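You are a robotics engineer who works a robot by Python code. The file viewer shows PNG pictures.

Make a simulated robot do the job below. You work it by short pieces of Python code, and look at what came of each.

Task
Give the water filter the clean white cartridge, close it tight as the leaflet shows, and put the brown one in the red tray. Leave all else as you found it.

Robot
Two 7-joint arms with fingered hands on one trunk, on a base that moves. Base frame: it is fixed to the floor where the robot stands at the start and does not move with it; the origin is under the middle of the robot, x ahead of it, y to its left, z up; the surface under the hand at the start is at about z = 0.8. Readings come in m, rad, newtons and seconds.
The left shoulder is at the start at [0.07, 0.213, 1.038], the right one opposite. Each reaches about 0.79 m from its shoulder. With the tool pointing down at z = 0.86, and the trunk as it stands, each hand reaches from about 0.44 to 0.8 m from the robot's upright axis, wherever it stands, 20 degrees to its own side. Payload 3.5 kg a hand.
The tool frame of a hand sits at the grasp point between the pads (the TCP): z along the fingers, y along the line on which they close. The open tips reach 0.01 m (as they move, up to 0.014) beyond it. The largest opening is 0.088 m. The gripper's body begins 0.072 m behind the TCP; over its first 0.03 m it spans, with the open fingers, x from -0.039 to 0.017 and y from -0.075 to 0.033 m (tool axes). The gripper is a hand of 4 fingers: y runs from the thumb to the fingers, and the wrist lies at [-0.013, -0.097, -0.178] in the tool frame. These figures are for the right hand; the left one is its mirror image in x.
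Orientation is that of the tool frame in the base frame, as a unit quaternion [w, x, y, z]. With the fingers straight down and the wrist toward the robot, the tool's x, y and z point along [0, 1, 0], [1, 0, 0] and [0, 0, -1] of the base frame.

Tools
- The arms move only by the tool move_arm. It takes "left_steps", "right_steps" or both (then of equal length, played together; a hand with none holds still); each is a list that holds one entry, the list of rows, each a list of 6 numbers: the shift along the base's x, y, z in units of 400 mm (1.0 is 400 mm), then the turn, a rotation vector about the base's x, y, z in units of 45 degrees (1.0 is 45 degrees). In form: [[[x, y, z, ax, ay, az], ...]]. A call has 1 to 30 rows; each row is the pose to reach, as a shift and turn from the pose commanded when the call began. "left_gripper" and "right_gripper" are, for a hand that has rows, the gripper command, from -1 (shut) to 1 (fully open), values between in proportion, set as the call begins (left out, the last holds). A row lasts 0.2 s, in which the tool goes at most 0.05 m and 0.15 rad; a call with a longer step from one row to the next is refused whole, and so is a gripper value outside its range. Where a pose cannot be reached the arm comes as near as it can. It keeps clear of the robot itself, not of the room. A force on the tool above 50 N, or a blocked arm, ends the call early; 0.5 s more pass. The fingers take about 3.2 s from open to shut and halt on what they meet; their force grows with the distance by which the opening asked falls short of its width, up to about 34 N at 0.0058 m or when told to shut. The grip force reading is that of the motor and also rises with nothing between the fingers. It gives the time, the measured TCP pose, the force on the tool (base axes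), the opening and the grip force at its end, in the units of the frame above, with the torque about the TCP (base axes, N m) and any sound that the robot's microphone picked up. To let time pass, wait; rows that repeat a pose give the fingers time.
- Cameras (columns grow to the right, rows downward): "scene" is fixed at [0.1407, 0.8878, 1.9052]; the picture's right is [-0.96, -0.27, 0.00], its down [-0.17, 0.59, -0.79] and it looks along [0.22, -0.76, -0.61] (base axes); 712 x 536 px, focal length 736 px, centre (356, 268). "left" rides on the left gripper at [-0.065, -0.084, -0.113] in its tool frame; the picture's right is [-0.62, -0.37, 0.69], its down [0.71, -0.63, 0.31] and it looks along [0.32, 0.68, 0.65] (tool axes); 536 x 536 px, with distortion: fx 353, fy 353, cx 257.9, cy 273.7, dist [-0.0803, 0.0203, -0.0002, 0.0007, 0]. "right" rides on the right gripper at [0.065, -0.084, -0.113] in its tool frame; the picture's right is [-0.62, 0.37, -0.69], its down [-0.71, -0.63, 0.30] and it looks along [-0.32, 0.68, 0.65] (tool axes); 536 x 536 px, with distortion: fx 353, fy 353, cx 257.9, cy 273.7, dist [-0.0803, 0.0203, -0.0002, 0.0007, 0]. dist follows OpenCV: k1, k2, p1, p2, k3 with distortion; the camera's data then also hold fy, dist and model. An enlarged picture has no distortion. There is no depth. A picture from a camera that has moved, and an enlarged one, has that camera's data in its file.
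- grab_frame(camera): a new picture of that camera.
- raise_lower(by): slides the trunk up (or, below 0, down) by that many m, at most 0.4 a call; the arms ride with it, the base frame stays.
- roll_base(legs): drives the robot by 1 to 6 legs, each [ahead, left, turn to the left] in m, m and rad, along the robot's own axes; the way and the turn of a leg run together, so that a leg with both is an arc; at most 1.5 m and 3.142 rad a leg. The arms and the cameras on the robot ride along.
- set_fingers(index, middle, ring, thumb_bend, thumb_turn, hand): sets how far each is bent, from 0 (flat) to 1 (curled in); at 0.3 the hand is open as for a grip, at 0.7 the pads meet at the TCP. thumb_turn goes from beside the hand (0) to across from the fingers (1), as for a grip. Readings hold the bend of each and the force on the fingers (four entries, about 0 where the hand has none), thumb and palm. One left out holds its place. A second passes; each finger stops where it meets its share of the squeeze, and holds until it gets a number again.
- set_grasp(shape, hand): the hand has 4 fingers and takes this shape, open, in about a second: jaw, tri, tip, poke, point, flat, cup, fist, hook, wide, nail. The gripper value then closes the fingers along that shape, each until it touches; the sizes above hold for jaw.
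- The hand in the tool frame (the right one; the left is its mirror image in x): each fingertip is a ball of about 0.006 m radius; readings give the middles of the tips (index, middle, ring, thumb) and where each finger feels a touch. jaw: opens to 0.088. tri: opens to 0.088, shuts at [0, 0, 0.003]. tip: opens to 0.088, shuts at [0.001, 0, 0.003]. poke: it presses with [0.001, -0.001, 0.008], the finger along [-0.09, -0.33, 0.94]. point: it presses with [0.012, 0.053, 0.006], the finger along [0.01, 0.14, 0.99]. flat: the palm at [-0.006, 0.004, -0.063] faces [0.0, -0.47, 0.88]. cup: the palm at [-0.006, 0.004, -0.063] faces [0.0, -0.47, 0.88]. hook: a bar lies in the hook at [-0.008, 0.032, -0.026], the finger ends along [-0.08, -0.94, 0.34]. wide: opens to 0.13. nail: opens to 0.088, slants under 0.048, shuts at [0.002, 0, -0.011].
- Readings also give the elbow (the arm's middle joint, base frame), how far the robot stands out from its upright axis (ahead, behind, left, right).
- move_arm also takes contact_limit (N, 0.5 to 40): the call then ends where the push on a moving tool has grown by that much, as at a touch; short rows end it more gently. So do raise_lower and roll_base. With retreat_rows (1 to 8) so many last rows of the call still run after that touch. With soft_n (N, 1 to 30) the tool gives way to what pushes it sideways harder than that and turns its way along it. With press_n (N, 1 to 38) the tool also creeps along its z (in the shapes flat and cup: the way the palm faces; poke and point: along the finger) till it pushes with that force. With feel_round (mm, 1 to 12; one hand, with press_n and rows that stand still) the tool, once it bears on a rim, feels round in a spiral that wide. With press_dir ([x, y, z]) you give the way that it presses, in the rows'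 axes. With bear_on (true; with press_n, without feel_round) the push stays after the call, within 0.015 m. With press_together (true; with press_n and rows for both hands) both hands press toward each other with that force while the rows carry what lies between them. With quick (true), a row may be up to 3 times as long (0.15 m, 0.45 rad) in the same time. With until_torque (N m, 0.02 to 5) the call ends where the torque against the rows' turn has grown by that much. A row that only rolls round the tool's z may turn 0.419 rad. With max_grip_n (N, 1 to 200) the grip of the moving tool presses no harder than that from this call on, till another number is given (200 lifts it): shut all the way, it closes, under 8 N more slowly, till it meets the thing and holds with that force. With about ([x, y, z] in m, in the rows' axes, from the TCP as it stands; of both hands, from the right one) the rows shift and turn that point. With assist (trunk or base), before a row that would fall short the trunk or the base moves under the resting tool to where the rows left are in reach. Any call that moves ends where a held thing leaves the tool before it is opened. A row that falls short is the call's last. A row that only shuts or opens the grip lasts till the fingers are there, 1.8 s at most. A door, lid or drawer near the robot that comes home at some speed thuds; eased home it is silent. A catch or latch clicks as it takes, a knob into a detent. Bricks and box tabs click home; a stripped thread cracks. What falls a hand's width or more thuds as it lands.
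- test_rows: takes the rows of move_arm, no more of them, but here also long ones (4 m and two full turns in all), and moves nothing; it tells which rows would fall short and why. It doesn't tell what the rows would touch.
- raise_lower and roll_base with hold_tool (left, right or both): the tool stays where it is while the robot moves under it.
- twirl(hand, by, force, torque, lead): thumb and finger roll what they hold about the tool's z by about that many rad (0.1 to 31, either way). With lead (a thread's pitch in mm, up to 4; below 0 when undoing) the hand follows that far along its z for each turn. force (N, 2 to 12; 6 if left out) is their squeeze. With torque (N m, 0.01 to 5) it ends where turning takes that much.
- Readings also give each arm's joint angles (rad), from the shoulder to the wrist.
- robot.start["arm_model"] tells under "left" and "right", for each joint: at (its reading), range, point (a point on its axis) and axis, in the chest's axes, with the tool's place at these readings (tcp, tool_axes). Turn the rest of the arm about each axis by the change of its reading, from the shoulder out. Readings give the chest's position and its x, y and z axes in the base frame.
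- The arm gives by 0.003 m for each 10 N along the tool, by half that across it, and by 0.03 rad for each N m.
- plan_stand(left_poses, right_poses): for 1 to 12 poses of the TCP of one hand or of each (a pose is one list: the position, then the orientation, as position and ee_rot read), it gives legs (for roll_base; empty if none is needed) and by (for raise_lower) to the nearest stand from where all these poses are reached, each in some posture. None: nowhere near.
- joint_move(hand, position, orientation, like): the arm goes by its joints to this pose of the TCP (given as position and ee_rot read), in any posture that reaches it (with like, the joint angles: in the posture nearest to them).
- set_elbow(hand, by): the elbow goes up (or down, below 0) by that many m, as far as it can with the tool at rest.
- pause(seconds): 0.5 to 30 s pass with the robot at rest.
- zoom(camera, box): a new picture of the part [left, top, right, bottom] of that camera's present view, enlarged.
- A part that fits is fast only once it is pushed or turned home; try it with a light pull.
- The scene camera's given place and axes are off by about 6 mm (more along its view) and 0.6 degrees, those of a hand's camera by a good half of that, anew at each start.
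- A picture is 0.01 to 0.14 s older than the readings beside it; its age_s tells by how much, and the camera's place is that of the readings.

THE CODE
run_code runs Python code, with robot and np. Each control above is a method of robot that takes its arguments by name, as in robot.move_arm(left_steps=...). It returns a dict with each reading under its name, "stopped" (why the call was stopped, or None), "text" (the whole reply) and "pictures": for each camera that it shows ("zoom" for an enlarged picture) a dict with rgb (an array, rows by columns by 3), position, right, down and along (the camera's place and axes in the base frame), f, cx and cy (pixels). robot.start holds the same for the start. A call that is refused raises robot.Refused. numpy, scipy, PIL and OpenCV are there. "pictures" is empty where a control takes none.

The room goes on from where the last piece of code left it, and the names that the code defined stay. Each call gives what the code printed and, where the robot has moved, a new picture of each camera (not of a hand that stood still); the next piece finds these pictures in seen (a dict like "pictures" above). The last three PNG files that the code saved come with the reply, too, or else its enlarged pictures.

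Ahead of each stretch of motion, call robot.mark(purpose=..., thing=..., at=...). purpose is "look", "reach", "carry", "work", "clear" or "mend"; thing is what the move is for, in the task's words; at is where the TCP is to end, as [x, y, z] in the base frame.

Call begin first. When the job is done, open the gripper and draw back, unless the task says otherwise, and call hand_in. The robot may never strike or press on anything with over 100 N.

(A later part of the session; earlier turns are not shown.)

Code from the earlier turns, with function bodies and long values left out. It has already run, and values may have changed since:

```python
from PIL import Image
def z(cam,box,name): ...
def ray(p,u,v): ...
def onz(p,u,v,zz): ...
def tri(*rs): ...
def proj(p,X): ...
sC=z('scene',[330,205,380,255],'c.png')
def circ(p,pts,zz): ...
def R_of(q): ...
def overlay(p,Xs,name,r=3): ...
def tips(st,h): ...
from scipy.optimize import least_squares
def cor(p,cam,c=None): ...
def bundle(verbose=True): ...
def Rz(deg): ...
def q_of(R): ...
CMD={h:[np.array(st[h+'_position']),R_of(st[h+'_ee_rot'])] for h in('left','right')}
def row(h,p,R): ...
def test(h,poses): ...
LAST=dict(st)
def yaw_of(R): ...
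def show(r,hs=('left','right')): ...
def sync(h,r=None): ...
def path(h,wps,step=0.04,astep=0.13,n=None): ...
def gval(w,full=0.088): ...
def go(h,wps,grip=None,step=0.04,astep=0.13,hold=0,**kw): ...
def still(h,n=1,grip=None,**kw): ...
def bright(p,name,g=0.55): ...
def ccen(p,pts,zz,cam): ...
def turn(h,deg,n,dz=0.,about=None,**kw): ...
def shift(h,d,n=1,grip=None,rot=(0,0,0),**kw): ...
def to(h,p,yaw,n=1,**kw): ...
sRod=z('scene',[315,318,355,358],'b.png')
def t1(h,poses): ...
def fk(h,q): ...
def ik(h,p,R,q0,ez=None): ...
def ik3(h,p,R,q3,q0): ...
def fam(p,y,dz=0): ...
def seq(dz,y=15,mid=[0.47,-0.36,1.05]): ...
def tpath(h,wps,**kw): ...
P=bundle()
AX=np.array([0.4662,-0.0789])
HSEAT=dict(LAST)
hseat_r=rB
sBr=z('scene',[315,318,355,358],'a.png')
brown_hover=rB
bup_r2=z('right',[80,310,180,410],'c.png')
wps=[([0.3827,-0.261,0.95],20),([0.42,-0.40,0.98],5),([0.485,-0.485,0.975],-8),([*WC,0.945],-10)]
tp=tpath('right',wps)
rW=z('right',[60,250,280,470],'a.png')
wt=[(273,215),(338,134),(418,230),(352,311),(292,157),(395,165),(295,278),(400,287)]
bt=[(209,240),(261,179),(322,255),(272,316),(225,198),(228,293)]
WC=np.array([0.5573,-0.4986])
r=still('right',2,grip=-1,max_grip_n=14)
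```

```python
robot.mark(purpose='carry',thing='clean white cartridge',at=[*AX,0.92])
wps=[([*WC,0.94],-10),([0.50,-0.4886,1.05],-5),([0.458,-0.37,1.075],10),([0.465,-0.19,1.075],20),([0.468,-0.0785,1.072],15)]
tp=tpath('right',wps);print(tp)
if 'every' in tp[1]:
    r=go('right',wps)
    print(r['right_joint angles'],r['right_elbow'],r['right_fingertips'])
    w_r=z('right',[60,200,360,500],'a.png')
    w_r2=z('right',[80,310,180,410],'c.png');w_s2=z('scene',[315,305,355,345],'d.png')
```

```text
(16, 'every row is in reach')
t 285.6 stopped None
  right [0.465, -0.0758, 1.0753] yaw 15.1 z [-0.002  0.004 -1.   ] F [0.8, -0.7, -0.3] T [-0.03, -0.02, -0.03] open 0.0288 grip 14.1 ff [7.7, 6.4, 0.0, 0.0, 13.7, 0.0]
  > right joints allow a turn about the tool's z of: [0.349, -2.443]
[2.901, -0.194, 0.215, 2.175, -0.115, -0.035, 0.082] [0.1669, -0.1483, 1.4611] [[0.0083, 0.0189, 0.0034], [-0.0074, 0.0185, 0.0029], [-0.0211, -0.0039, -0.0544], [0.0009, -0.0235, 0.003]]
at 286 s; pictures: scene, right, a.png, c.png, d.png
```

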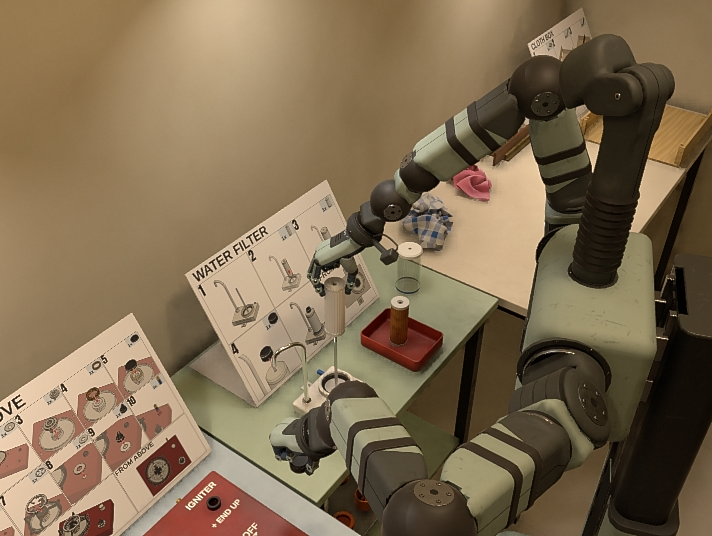

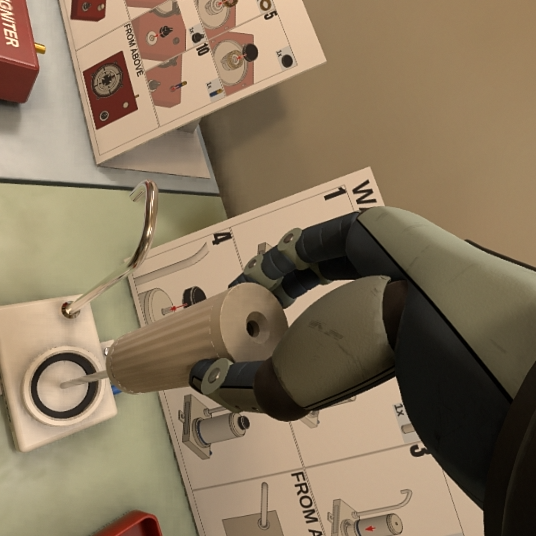

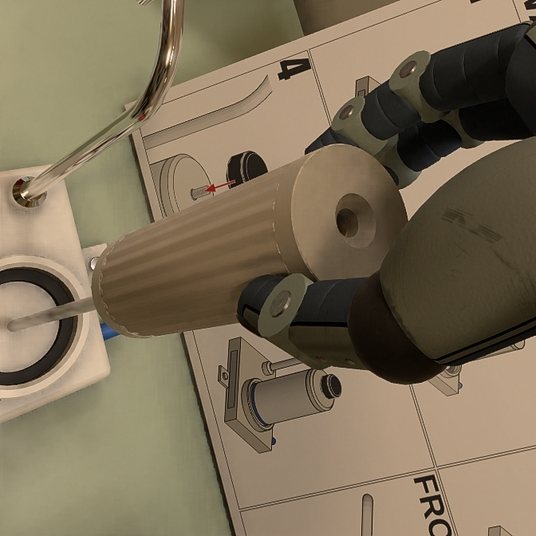

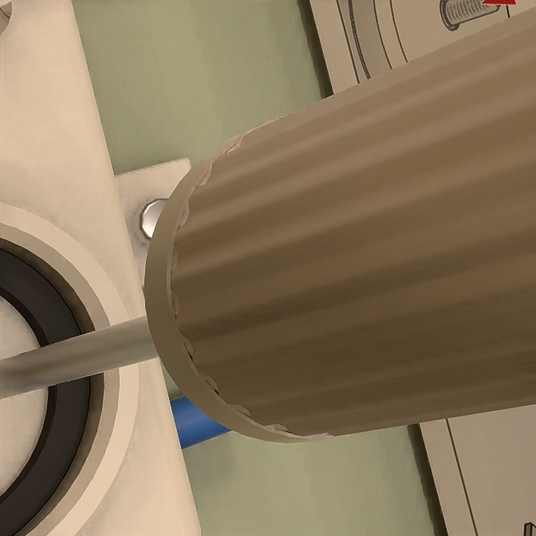

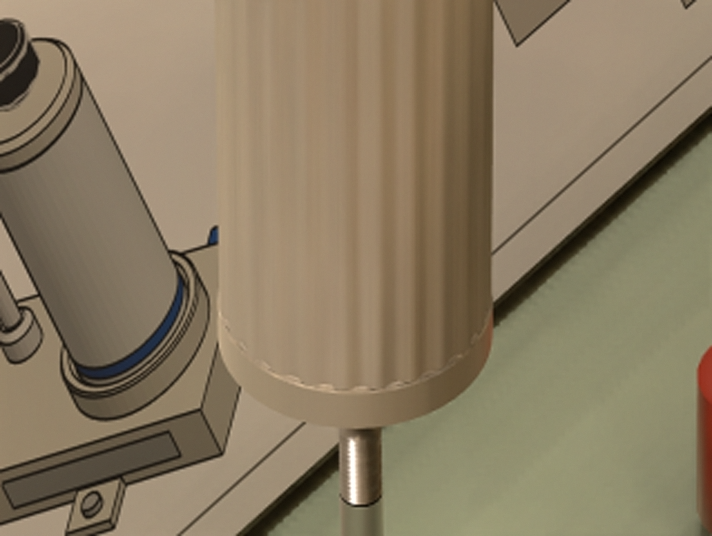

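```python
w_s3=z('scene',[315,265,355,305],'a.png');bright(w_s3,'a.png',.7)
Image.fromarray(bup_r2['rgb']).save('b.png')
def fitcirc(views,rad,x0):
    def f(x):
        r=[]
        for p,pts in views:
            for u,v in pts: r.append(np.linalg.norm(onz(p,u,v,x[2])[:2]-x[:2])-rad)
        return np.array(r)*1000
    s=least_squares(f,x0,x_scale=0.001);return s.x,np.std(s.fun)
wb_r=[(145,290),(152,240),(172,195),(153,345),(180,392),(225,428),(280,442)]
wb_s=[(218,340),(493,338),(356,428),(240,387),(290,418),(420,417),(470,388)]
print('white bottom',fitcirc([(cor(w_r2,'right'),wb_r),(cor(w_s2,'scene'),wb_s)],0.019,[*AX,0.975]))
print('rod proj in right',proj(cor(w_r2,'right'),np.array([[0.4658,-0.0787,zz] for zz in (0.83,0.86,0.9,0.93)])))
print('rod proj in scene',proj(cor(w_s2,'scene'),np.array([[0.4658,-0.0787,0.9573]])))
```

```text
white bottom (array([ 0.4656, -0.0766,  0.9751]), np.float64(0.21807451952701093))
rod proj in right [[-72.4913 405.934 ]
 [-13.2199 388.6332]
 [ 79.354  361.6117]
 [161.628  337.5966]]
rod proj in scene [[359.2425 418.1583]]
at 286 s; pictures: a.png, b.png
```

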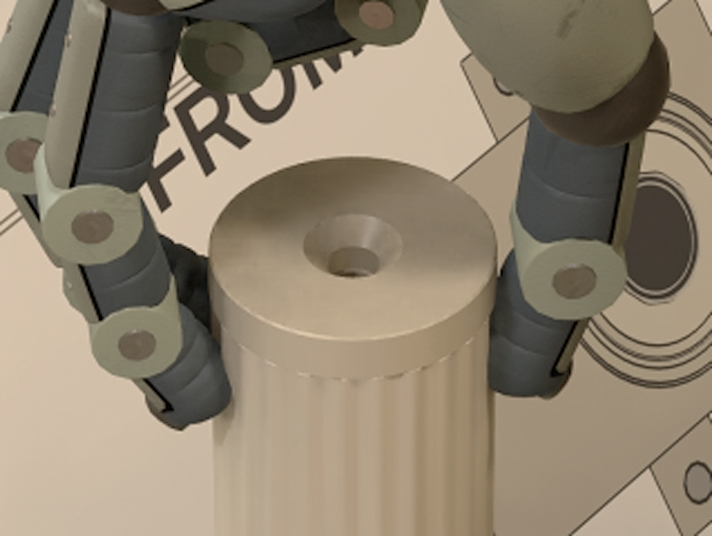

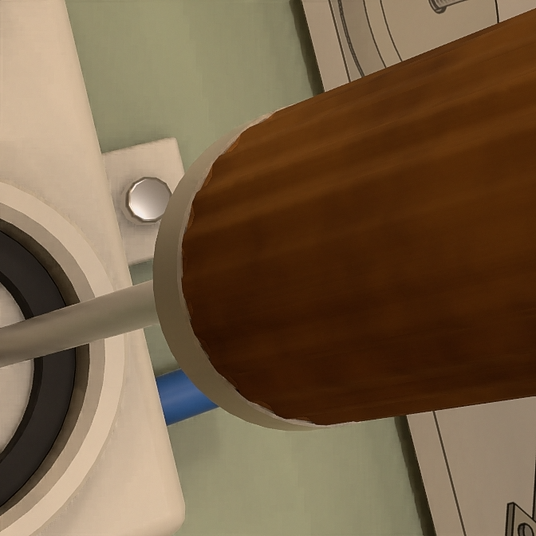

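```python
top=tri(ray(cor(w_s3,'scene'),353,245),ray(cor(w_r,'right'),355,221));print('white top',top)
sync('right')
p0=CMD['right'][0].copy();Rw=CMD['right'][1].copy()
d=np.array([0.0002,-0.0021,0])
r=go('right',[(p0+d+[0,0,-0.008],Rw),(p0+d+[0,0,-0.04],Rw)],step=0.005,contact_limit=4)
w_r=z('right',[60,200,360,500],'a.png')
w_s2=z('scene',[280,270,390,380],'b.png')
```

```text
white top (array([ 0.4636, -0.0761,  1.0877]), [6.60954981797944e-05, 6.609549817985045e-05])
t 288.7 stopped None
  right [0.4676, -0.0802, 1.0347] yaw 15.2 z [-0.002  0.004 -1.   ] F [-0.3, 0.3, -0.5] T [0.01, 0.01, -0.01] open 0.0288 grip 14.0 ff [7.9, 6.8, 0.0, 0.1, 14.0, 0.0]
  > right joints allow a turn about the tool's z of: [0.524, -3.665]
at 289 s; pictures: scene, right, a.png, b.png
```

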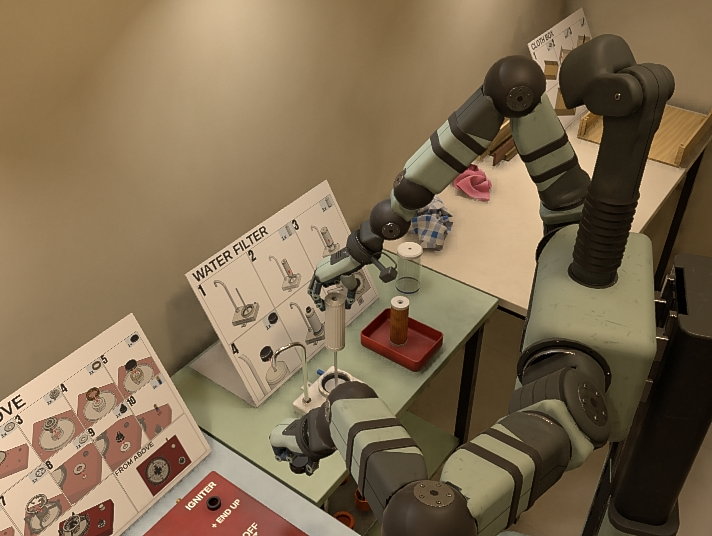

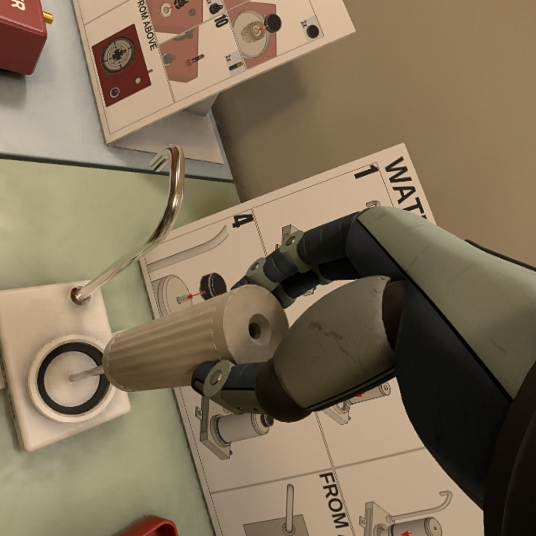

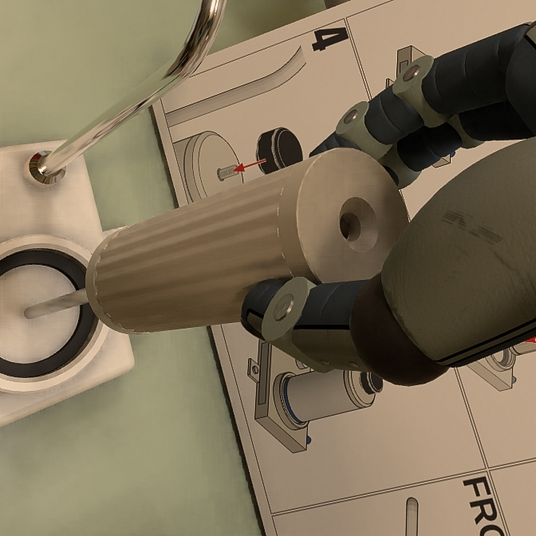

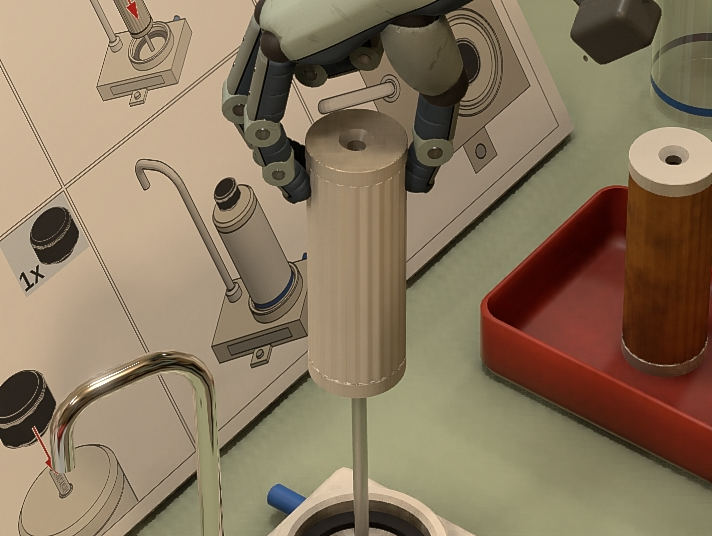

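```python
robot.mark(purpose='work',thing='clean white cartridge',at=[*AX,0.919])
p0=CMD['right'][0].copy()
r=go('right',[([p0[0],p0[1]+0.0003,0.912],Rw)],step=0.0048,contact_limit=5)
w_r=z('right',[60,200,360,500],'a.png')
w_s=z('scene',[290,290,390,390],'b.png')
```

```text
t 294.5 stopped stopped in row 26 (right hand): the force on the tool changed by as much as was asked; the commanded pose now lies on the row's line, as far along as the tool got
  right [0.4684, -0.0803, 0.9204] yaw 15.1 z [-0.002  0.004 -1.   ] F [0.5, 2.2, 1.0] T [-0.03, -0.03, 0.0] open 0.0286 grip 14.2 ff [8.3, 6.7, 0.1, 0.1, 13.2, 0.0]
  > right joints allow a turn about the tool's z of: [0.175, -3.491]
  > stopped in row 26 (right hand): the force on the tool changed by as much as was asked; the commanded pose now lies on the row's line, as far along as the tool got
at 294 s; pictures: scene, right, a.png, b.png
```

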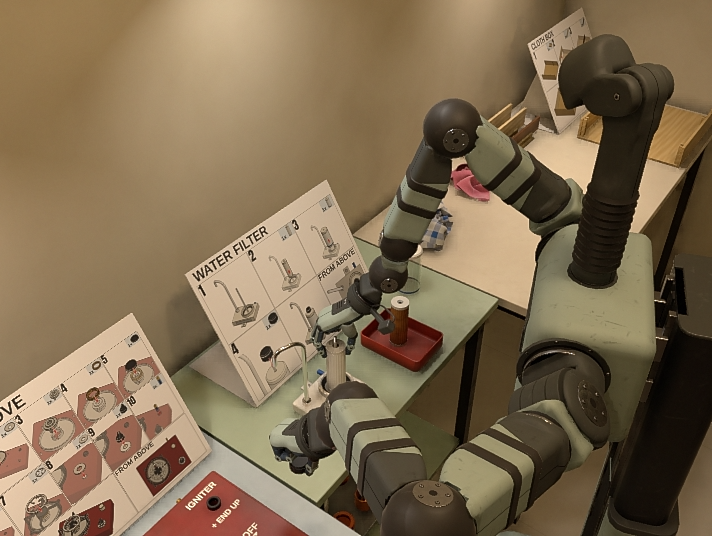

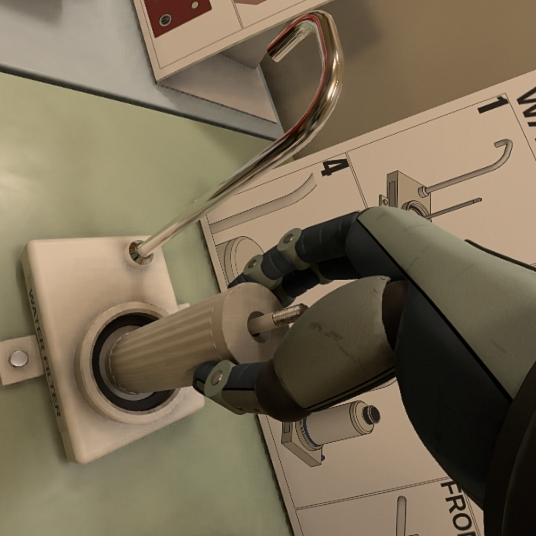

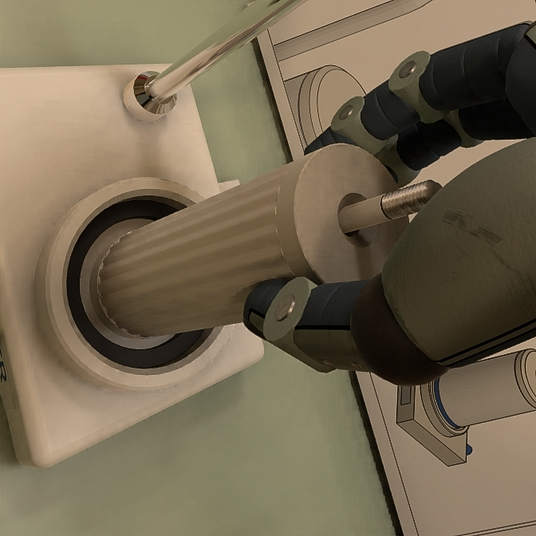

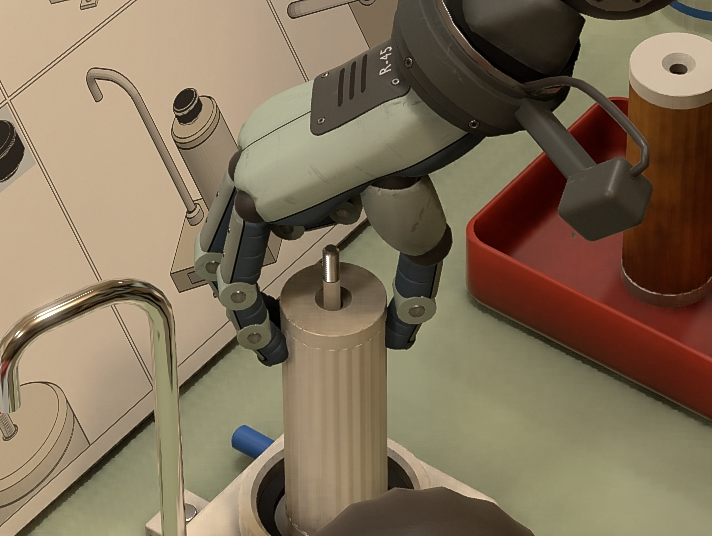

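```python
r=still('right',3,press_n=7)
a_=z('scene',[315,318,355,358],'a.png')
robot.mark(purpose='clear',thing='clean white cartridge',at=[*AX,0.98])
r=still('right',1,grip=gval(0.074))
b_=z('scene',[315,318,355,358],'b.png')
c_=z('scene',[380,225,440,300],'c.png')
```

```text
t 295.2 stopped None
  right [0.4667, -0.0797, 0.919] yaw 15.2 z [ 0.0008  0.0044 -1.    ] F [0.6, 2.3, 5.9] T [0.01, 0.01, 0.02] open 0.0288 grip 13.7 ff [8.9, 6.3, 0.1, 0.0, 14.1, 0.0]
  > right joints allow a turn about the tool's z of: [0.175, -3.491]
t 297.7 stopped None
  right [0.468, -0.0802, 0.9204] yaw 15.2 z [-0.002  0.004 -1.   ] F [0.5, -0.5, -0.4] T [-0.02, 0.03, 0.01] open 0.075 grip 0.0 ff [0.0, 0.0, 0.0, 0.1, 0.0, 0.1]
  > right joints allow a turn about the tool's z of: [0.175, -3.491]
at 298 s; pictures: scene, right, a.png, b.png, c.png
```

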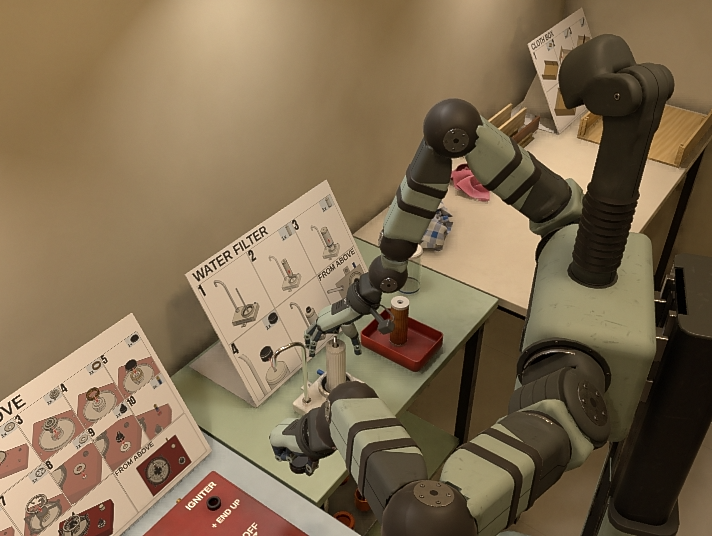

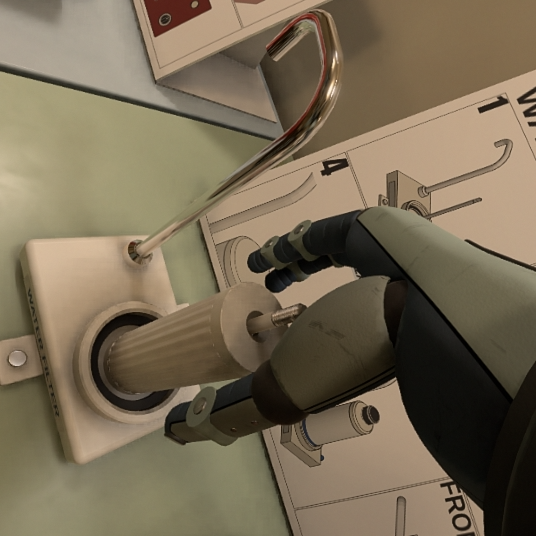

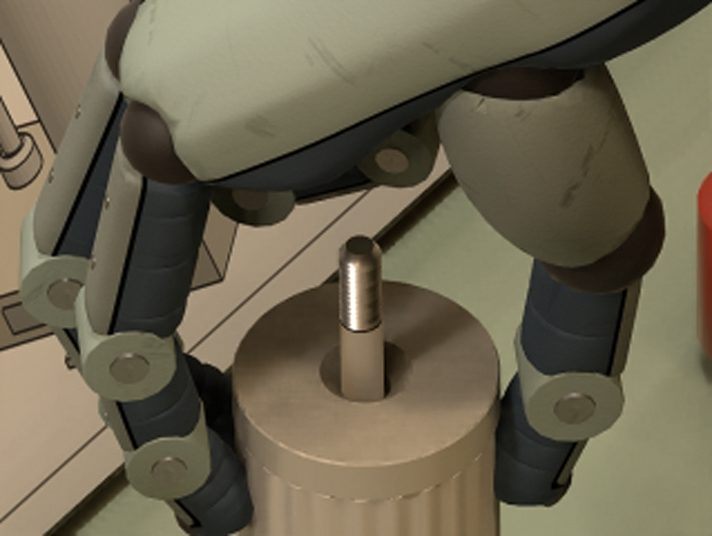

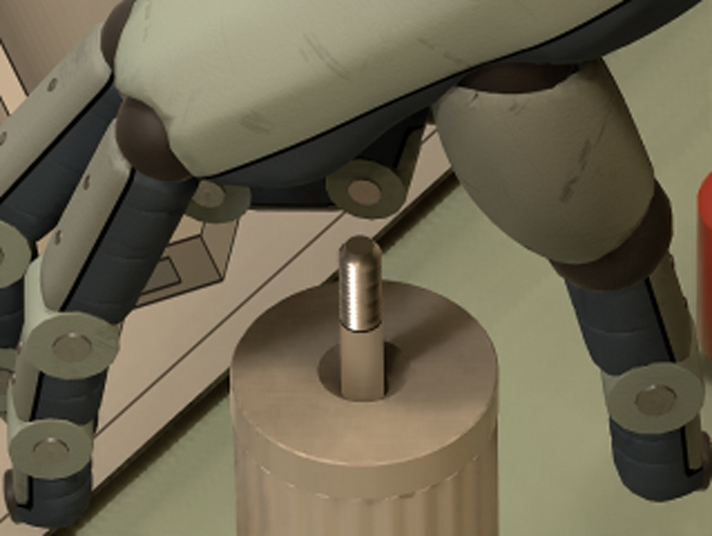

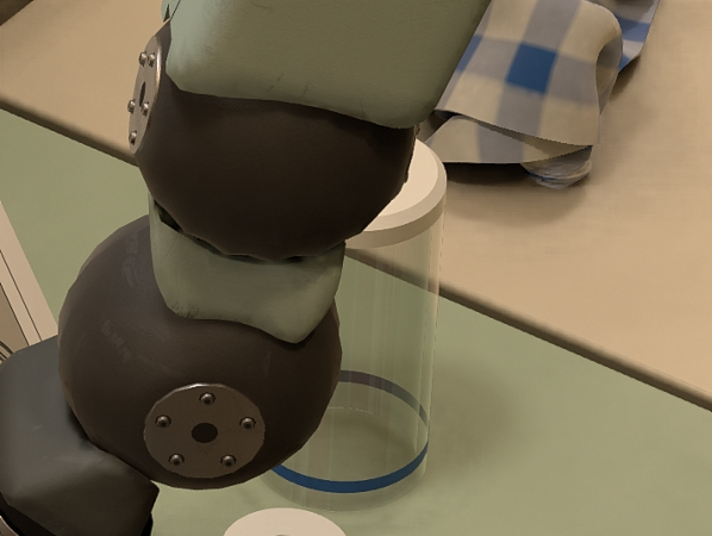

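```python
CMD['right']=[np.array([0.4678,-0.0800,0.9202]),R_of(LAST['right_ee_rot'])]
PK2=np.array([0.4046,-0.4443])
wps=[([0.4678,-0.08,0.978],15),([0.455,-0.2,0.99],15),([0.415,-0.39,0.97],8),([*PK2,0.94],5)]
tp=tpath('right',wps);print(tp)
if 'every' in tp[1]:
    robot.mark(purpose='reach',thing='clear housing of the water filter',at=[*PK2,0.905])
    r=go('right',wps)
    hv=z('right',[60,200,360,500],'c.png')
    e=np.array(r['right_position'][:2])-PK2;print(e)
    if np.linalg.norm(e)<0.0035:
        r=go('right',[([*(PK2-0.5*e),0.905],5)],step=0.015)
        r=still('right',2,grip=-1,max_grip_n=18)
        print(r['right_fingertips'])
rB=z('right',[60,200,360,500],'a.png')
sK=z('scene',[370,205,460,300],'b.png')
```

```text
(12, 'every row is in reach')
t 300.7 stopped None
  right [0.4045, -0.4456, 0.935] yaw 4.5 z [-0.0015  0.0014 -1.    ] F [0.1, 0.7, 0.0] T [-0.02, 0.02, 0.01] open 0.075 grip 0.0 ff [0.0, 0.0, 0.0, 0.0, 0.0, 0.0]
  > right joints allow a turn about the tool's z of: [4.712, -3.316]
[-0.0001 -0.0013]
t 302.6 stopped None
  right [0.4039, -0.4447, 0.9018] yaw 4.5 z [-0.0016  0.0042 -1.    ] F [0.3, 0.4, -0.2] T [-0.02, 0.03, -0.03] open 0.075 grip 0.1 ff [0.0, 0.0, 0.0, 0.0, 0.1, 0.0]
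  > right joints allow a turn about the tool's z of: [4.712, -3.316]
t 304.9 stopped None
  right [0.404, -0.4447, 0.9016] yaw 4.5 z [-0.0016  0.0042 -1.    ] F [-0.9, 1.1, -0.7] T [0.0, 0.0, 0.02] open 0.0496 grip 17.3 ff [8.7, 9.1, 0.0, 0.1, 17.6, 0.1]
  > right joints allow a turn about the tool's z of: [4.712, -3.316]
[[0.0078, 0.029, 0.0022], [-0.0074, 0.0302, 0.0032], [-0.0211, -0.006, -0.0512], [-0.0001, -0.0328, 0.0028]]
at 305 s; pictures: scene, right, c.png, a.png, b.png
```

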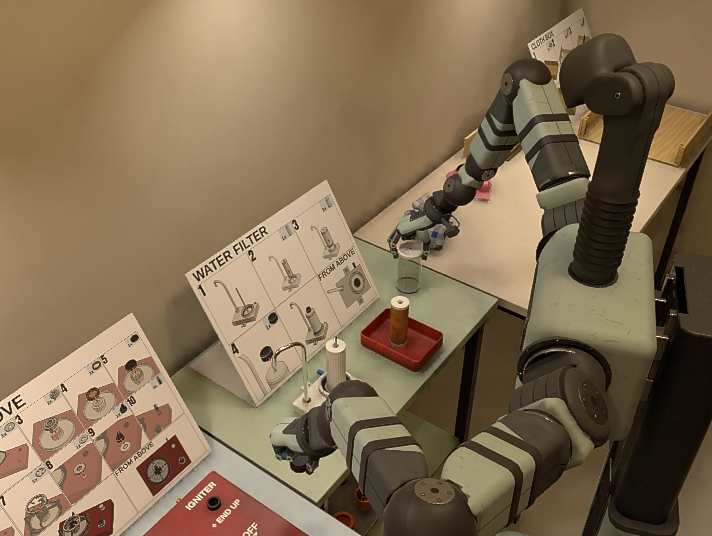

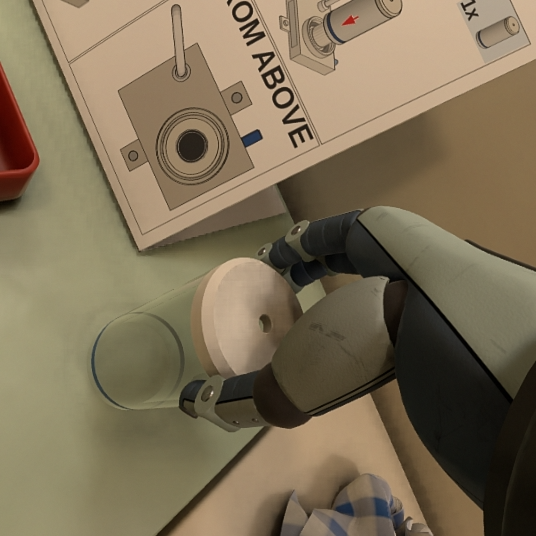

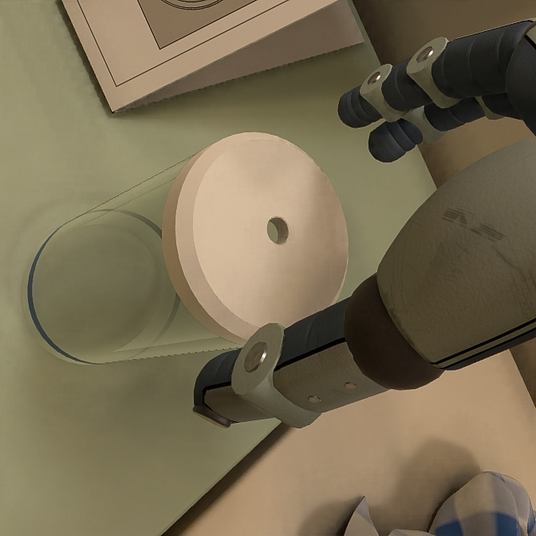

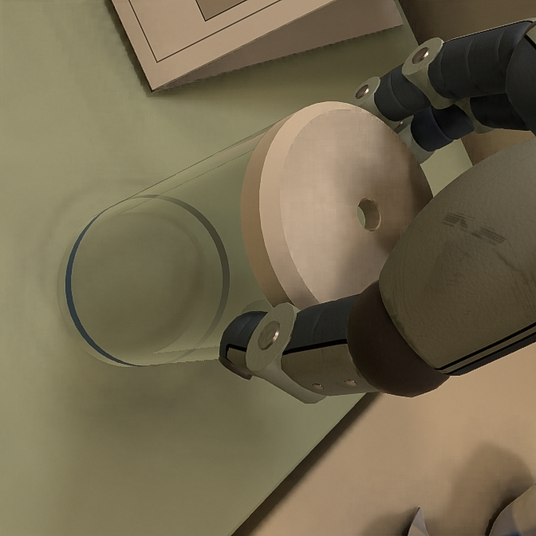

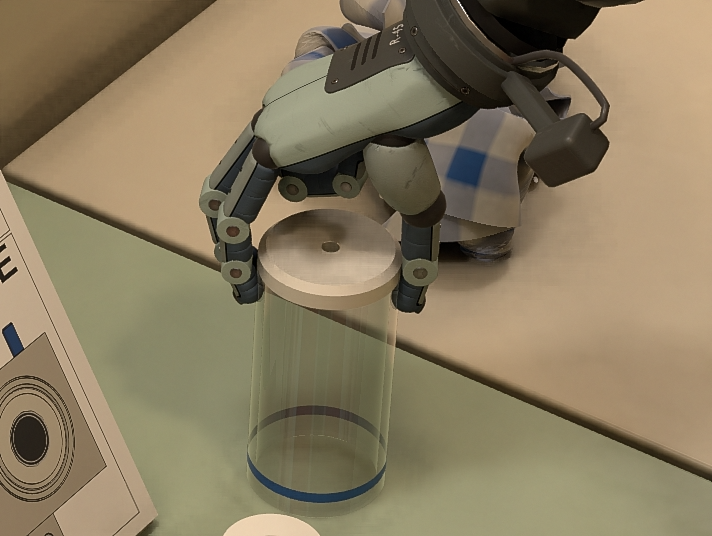

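```python
CMD['right'][0]=np.array([0.404,-0.4447,0.9016])
robot.mark(purpose='carry',thing='clear housing of the water filter',at=[*AX,0.928])
wps=[([0.404,-0.4447,0.95],5),([0.43,-0.37,1.055],12),([0.463,-0.2,1.083],20),([0.467,-0.0786,1.080],15)]
tp=tpath('right',wps);print(tp)
if 'every' in tp[1]:
    r=go('right',wps)
    print(r['right_joint angles'],r['right_elbow'],r['right_fingertips'])
    h_r=z('right',[60,200,360,500],'a.png')
    h_s=z('scene',[280,270,390,380],'b.png')
    h_s2=z('scene',[315,305,355,345],'c.png')
```

```text
(13, 'every row is in reach')
t 308.7 stopped None
  right [0.4699, -0.0786, 1.0835] yaw 14.8 z [-0.0012 -0.0016 -1.    ] F [-0.8, -0.4, -0.9] T [-0.01, -0.02, 0.0] open 0.0473 grip 17.8 ff [8.7, 8.3, 0.0, 0.1, 16.9, 0.0]
  > right joints allow a turn about the tool's z of: [0.349, -2.269]
[2.913, -0.194, 0.202, 2.154, -0.122, -0.07, 0.079] [0.163, -0.1495, 1.4626] [[0.0078, 0.029, 0.0022], [-0.0074, 0.0302, 0.0032], [-0.0221, -0.0032, -0.0558], [0.0023, -0.0328, 0.0025]]
at 309 s; pictures: scene, right, a.png, b.png, c.png
```

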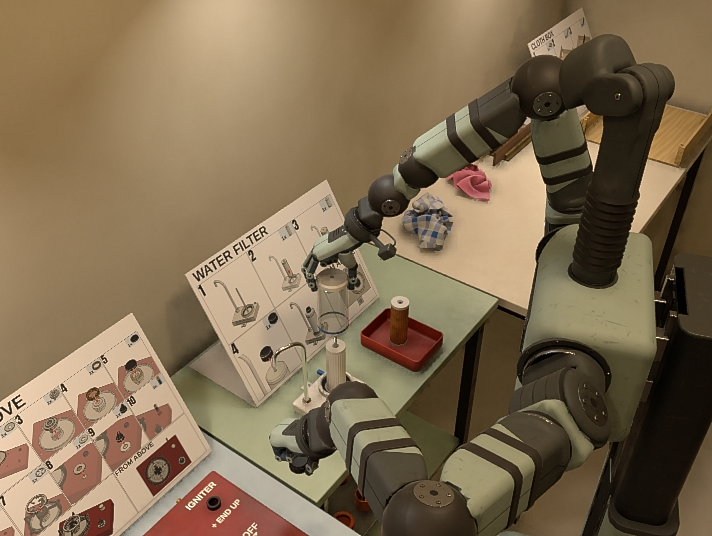

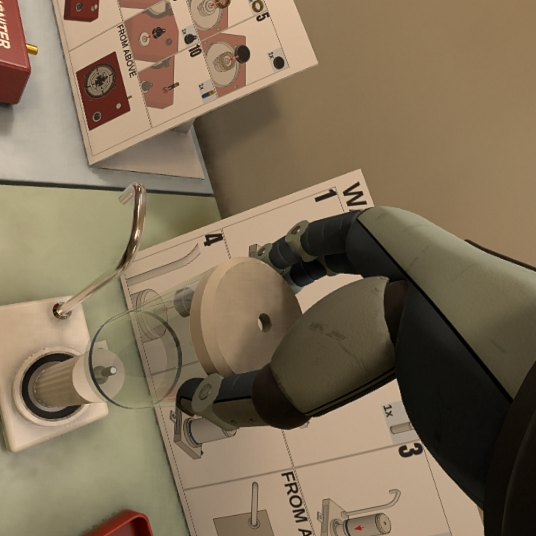

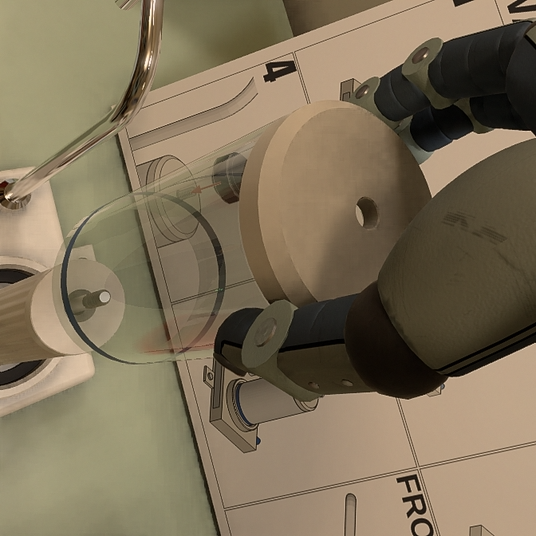

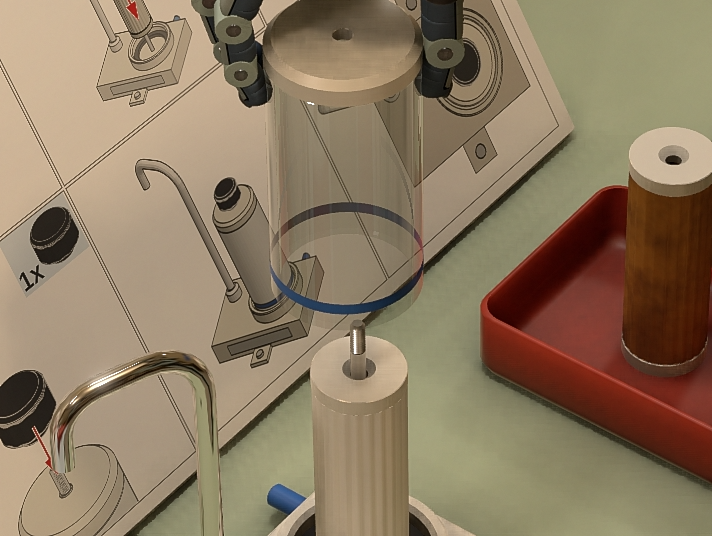

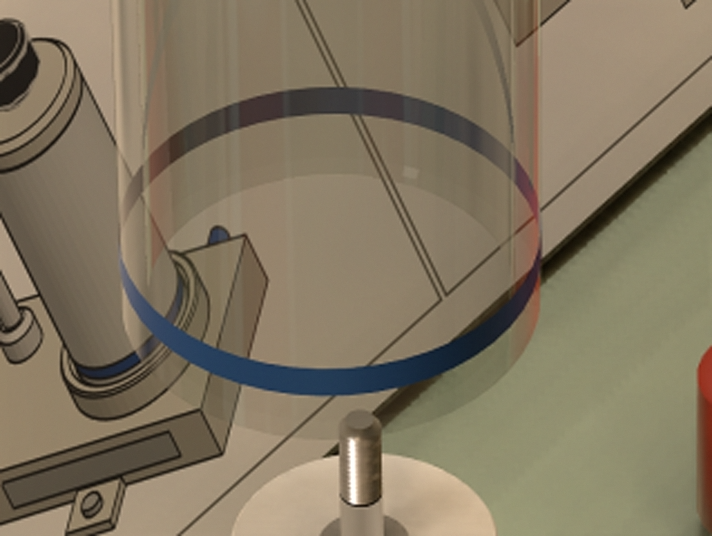

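```python
htop=tri(ray(cor(h_s,'scene'),343,34),ray(cor(h_r,'right'),367,213));print('hole',htop)
ring_s=[(120,252),(542,252),(335,395),(335,113),(170,345),(250,386),(490,345),(420,384)]
ring_r=[(61,281),(70,238),(69,320),(95,351),(218,275),(205,232),(175,205),(206,322)]
print('ring',fitcirc([(cor(h_r,'right'),ring_r),(cor(h_s2,'scene'),ring_s)],0.029,[*AX,0.99]))
print('rod',onz(cor(h_r,'right'),105,296.5,0.9573))
```

```text
hole (array([ 0.468 , -0.0771,  1.0997]), [0.00028115029924462184, 0.00028115029924447157])
ring (array([ 0.468 , -0.0758,  0.9905]), np.float64(0.28006553104008614))
rod [ 0.4657 -0.0779  0.9573]
at 309 s; pictures: none, as the robot has not moved
```

```python
sync('right');p0=CMD['right'][0].copy();Rw=CMD['right'][1].copy()
d=np.array([-0.0024,-0.0015,0])
r=go('right',[(p0+d+[0,0,-0.02],Rw),(np.r_[(p0+d)[:2],0.957],Rw)],step=0.014)
h_r=z('right',[200,270,320,390],'a.png')
h_r1=z('right',[60,200,360,500],'b.png')
h_s2=z('scene',[315,305,355,345],'c.png')
```

```text
t 311.1 stopped None
  right [0.464, -0.08, 0.9515] yaw 14.4 z [-0.0028 -0.0004 -1.    ] F [1.3, 0.1, -0.4] T [-0.03, -0.03, 0.01] open 0.0466 grip 17.5 ff [8.6, 9.1, 0.1, 0.1, 17.4, 0.1]
  > right joints allow a turn about the tool's z of: [0.175, -3.491]
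at 311 s; pictures: scene, right, a.png, b.png, c.png
```

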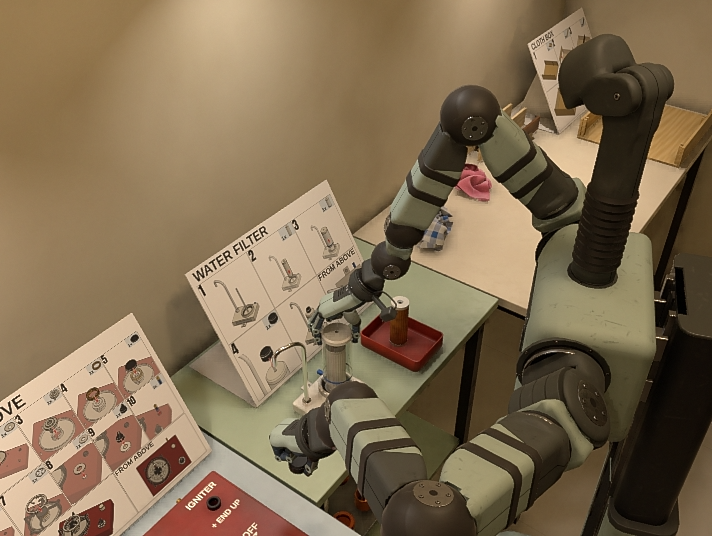

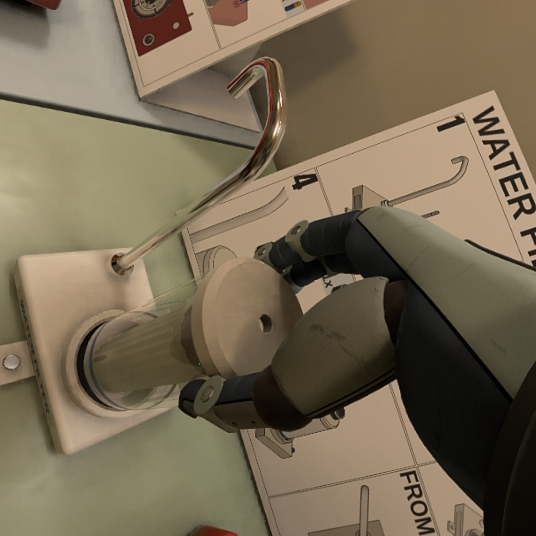

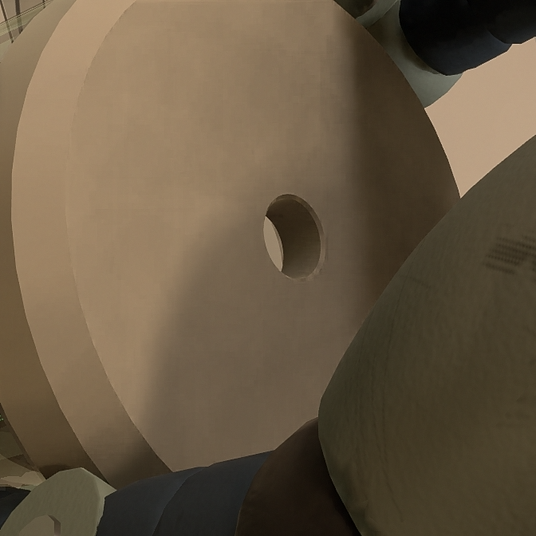

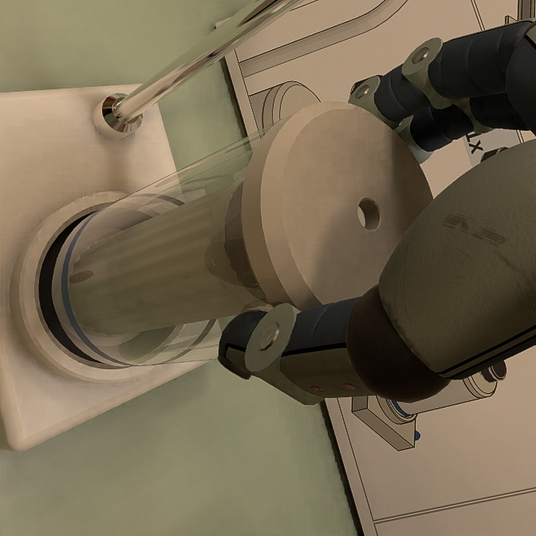

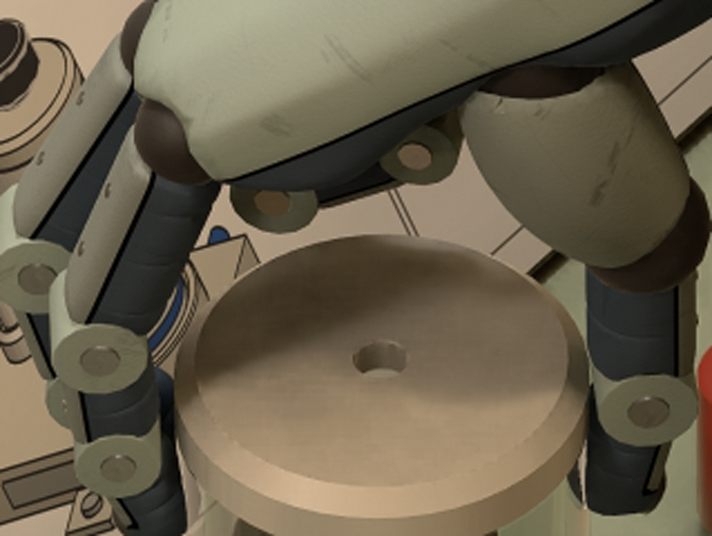

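```python
htop=tri(ray(cor(h_s2,'scene'),381,358),ray(cor(h_r,'right'),295,237));print('hole',htop)
# hole in the tool frame, and the same when it was seated
def intool(X,s,h): return R_of(s[h+'_ee_rot']).T@(X-np.array(s[h+'_position']))
print(intool(htop[0],LAST,'right'))
hs=tri(ray(cor(sRod,'scene'),361,320.5),ray(cor(hseat_r,'right'),359,215));print('seated',hs,intool(hs[0],HSEAT,'right'))
# check of the right camera's present pose on a fixed point (front bolt)
bb=z('right',[0,335,60,395],'a.png')
print(proj(cor(bb,'right'),P['bolt']))
h_s=z('scene',[300,320,372,392],'b.png')
h_rb=z('right',[60,280,220,440],'c.png')
```

```text
hole (array([ 0.4628, -0.0796,  0.969 ]), [0.0001789502553687809, 0.00017895025536902168])
[ 0.0007 -0.0011 -0.0175]
seated (array([ 0.4655, -0.0777,  0.9436]), [7.048534368125148e-05, 7.048534368134364e-05]) [ 0.0009  0.0003 -0.0117]
[[115.4926 237.1184]]
at 311 s; pictures: a.png, b.png, c.png
```

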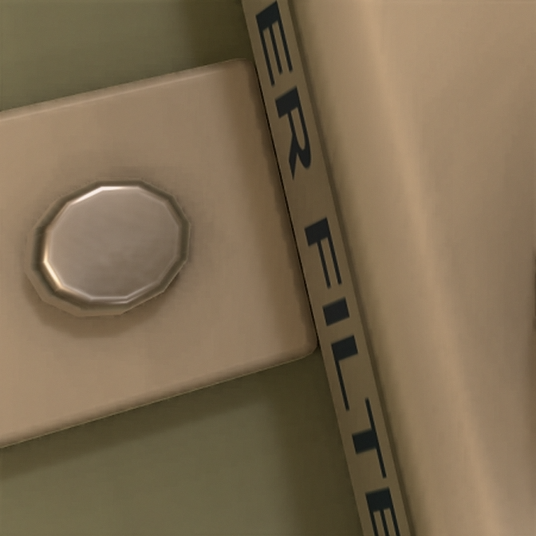

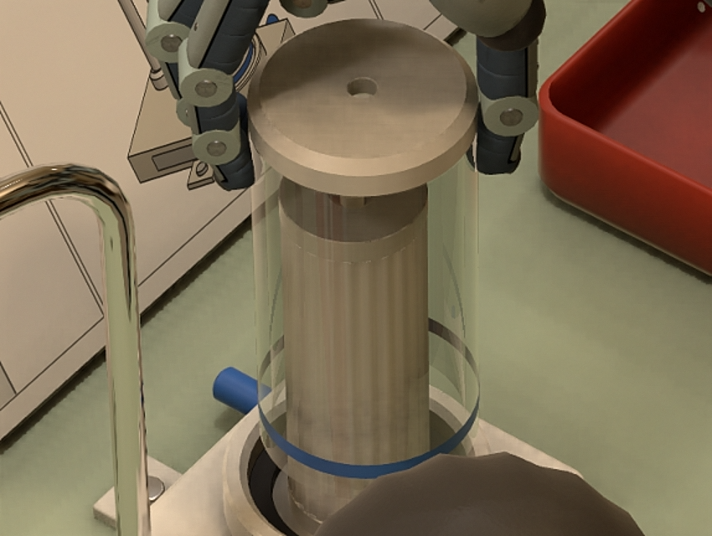

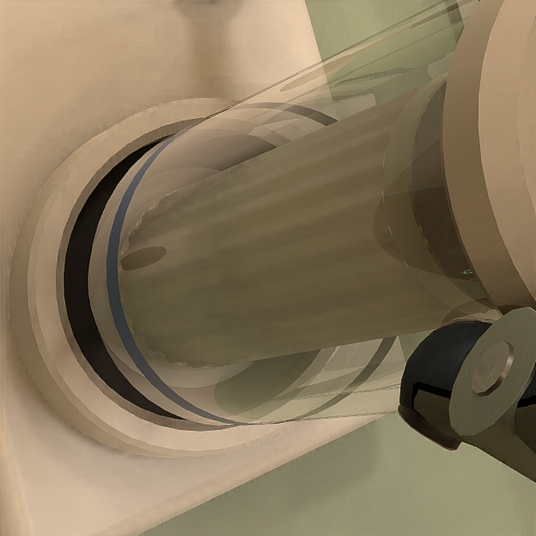

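```python
robot.mark(purpose='work',thing='clear housing of the water filter',at=[*AX,0.926])
r=shift('right',[0.0028,0.0013,-0.002],2)
h_r=z('right',[200,270,320,390],'a.png')
h_s=z('scene',[300,320,372,392],'b.png')
h_s2=z('scene',[315,305,355,345],'c.png')
print(proj(cor(h_s2,'scene'),np.array([[0.4657,-0.0784,zz] for zz in (0.9573,0.965,0.967,0.969)])))
```

```text
t 311.9 stopped None
  right [0.4673, -0.0789, 0.9501] yaw 14.4 z [-0.0012 -0.0016 -1.    ] F [-0.5, 0.7, -0.5] T [-0.02, 0.01, 0.0] open 0.0466 grip 18.0 ff [8.6, 9.1, 0.1, 0.0, 17.5, 0.0]
  > right joints allow a turn about the tool's z of: [0.175, -3.491]
[[359.2799 419.6986]
 [358.3282 379.2066]
 [358.0799 368.6441]
 [357.8312 358.0628]]
at 312 s; pictures: scene, right, a.png, b.png, c.png
```

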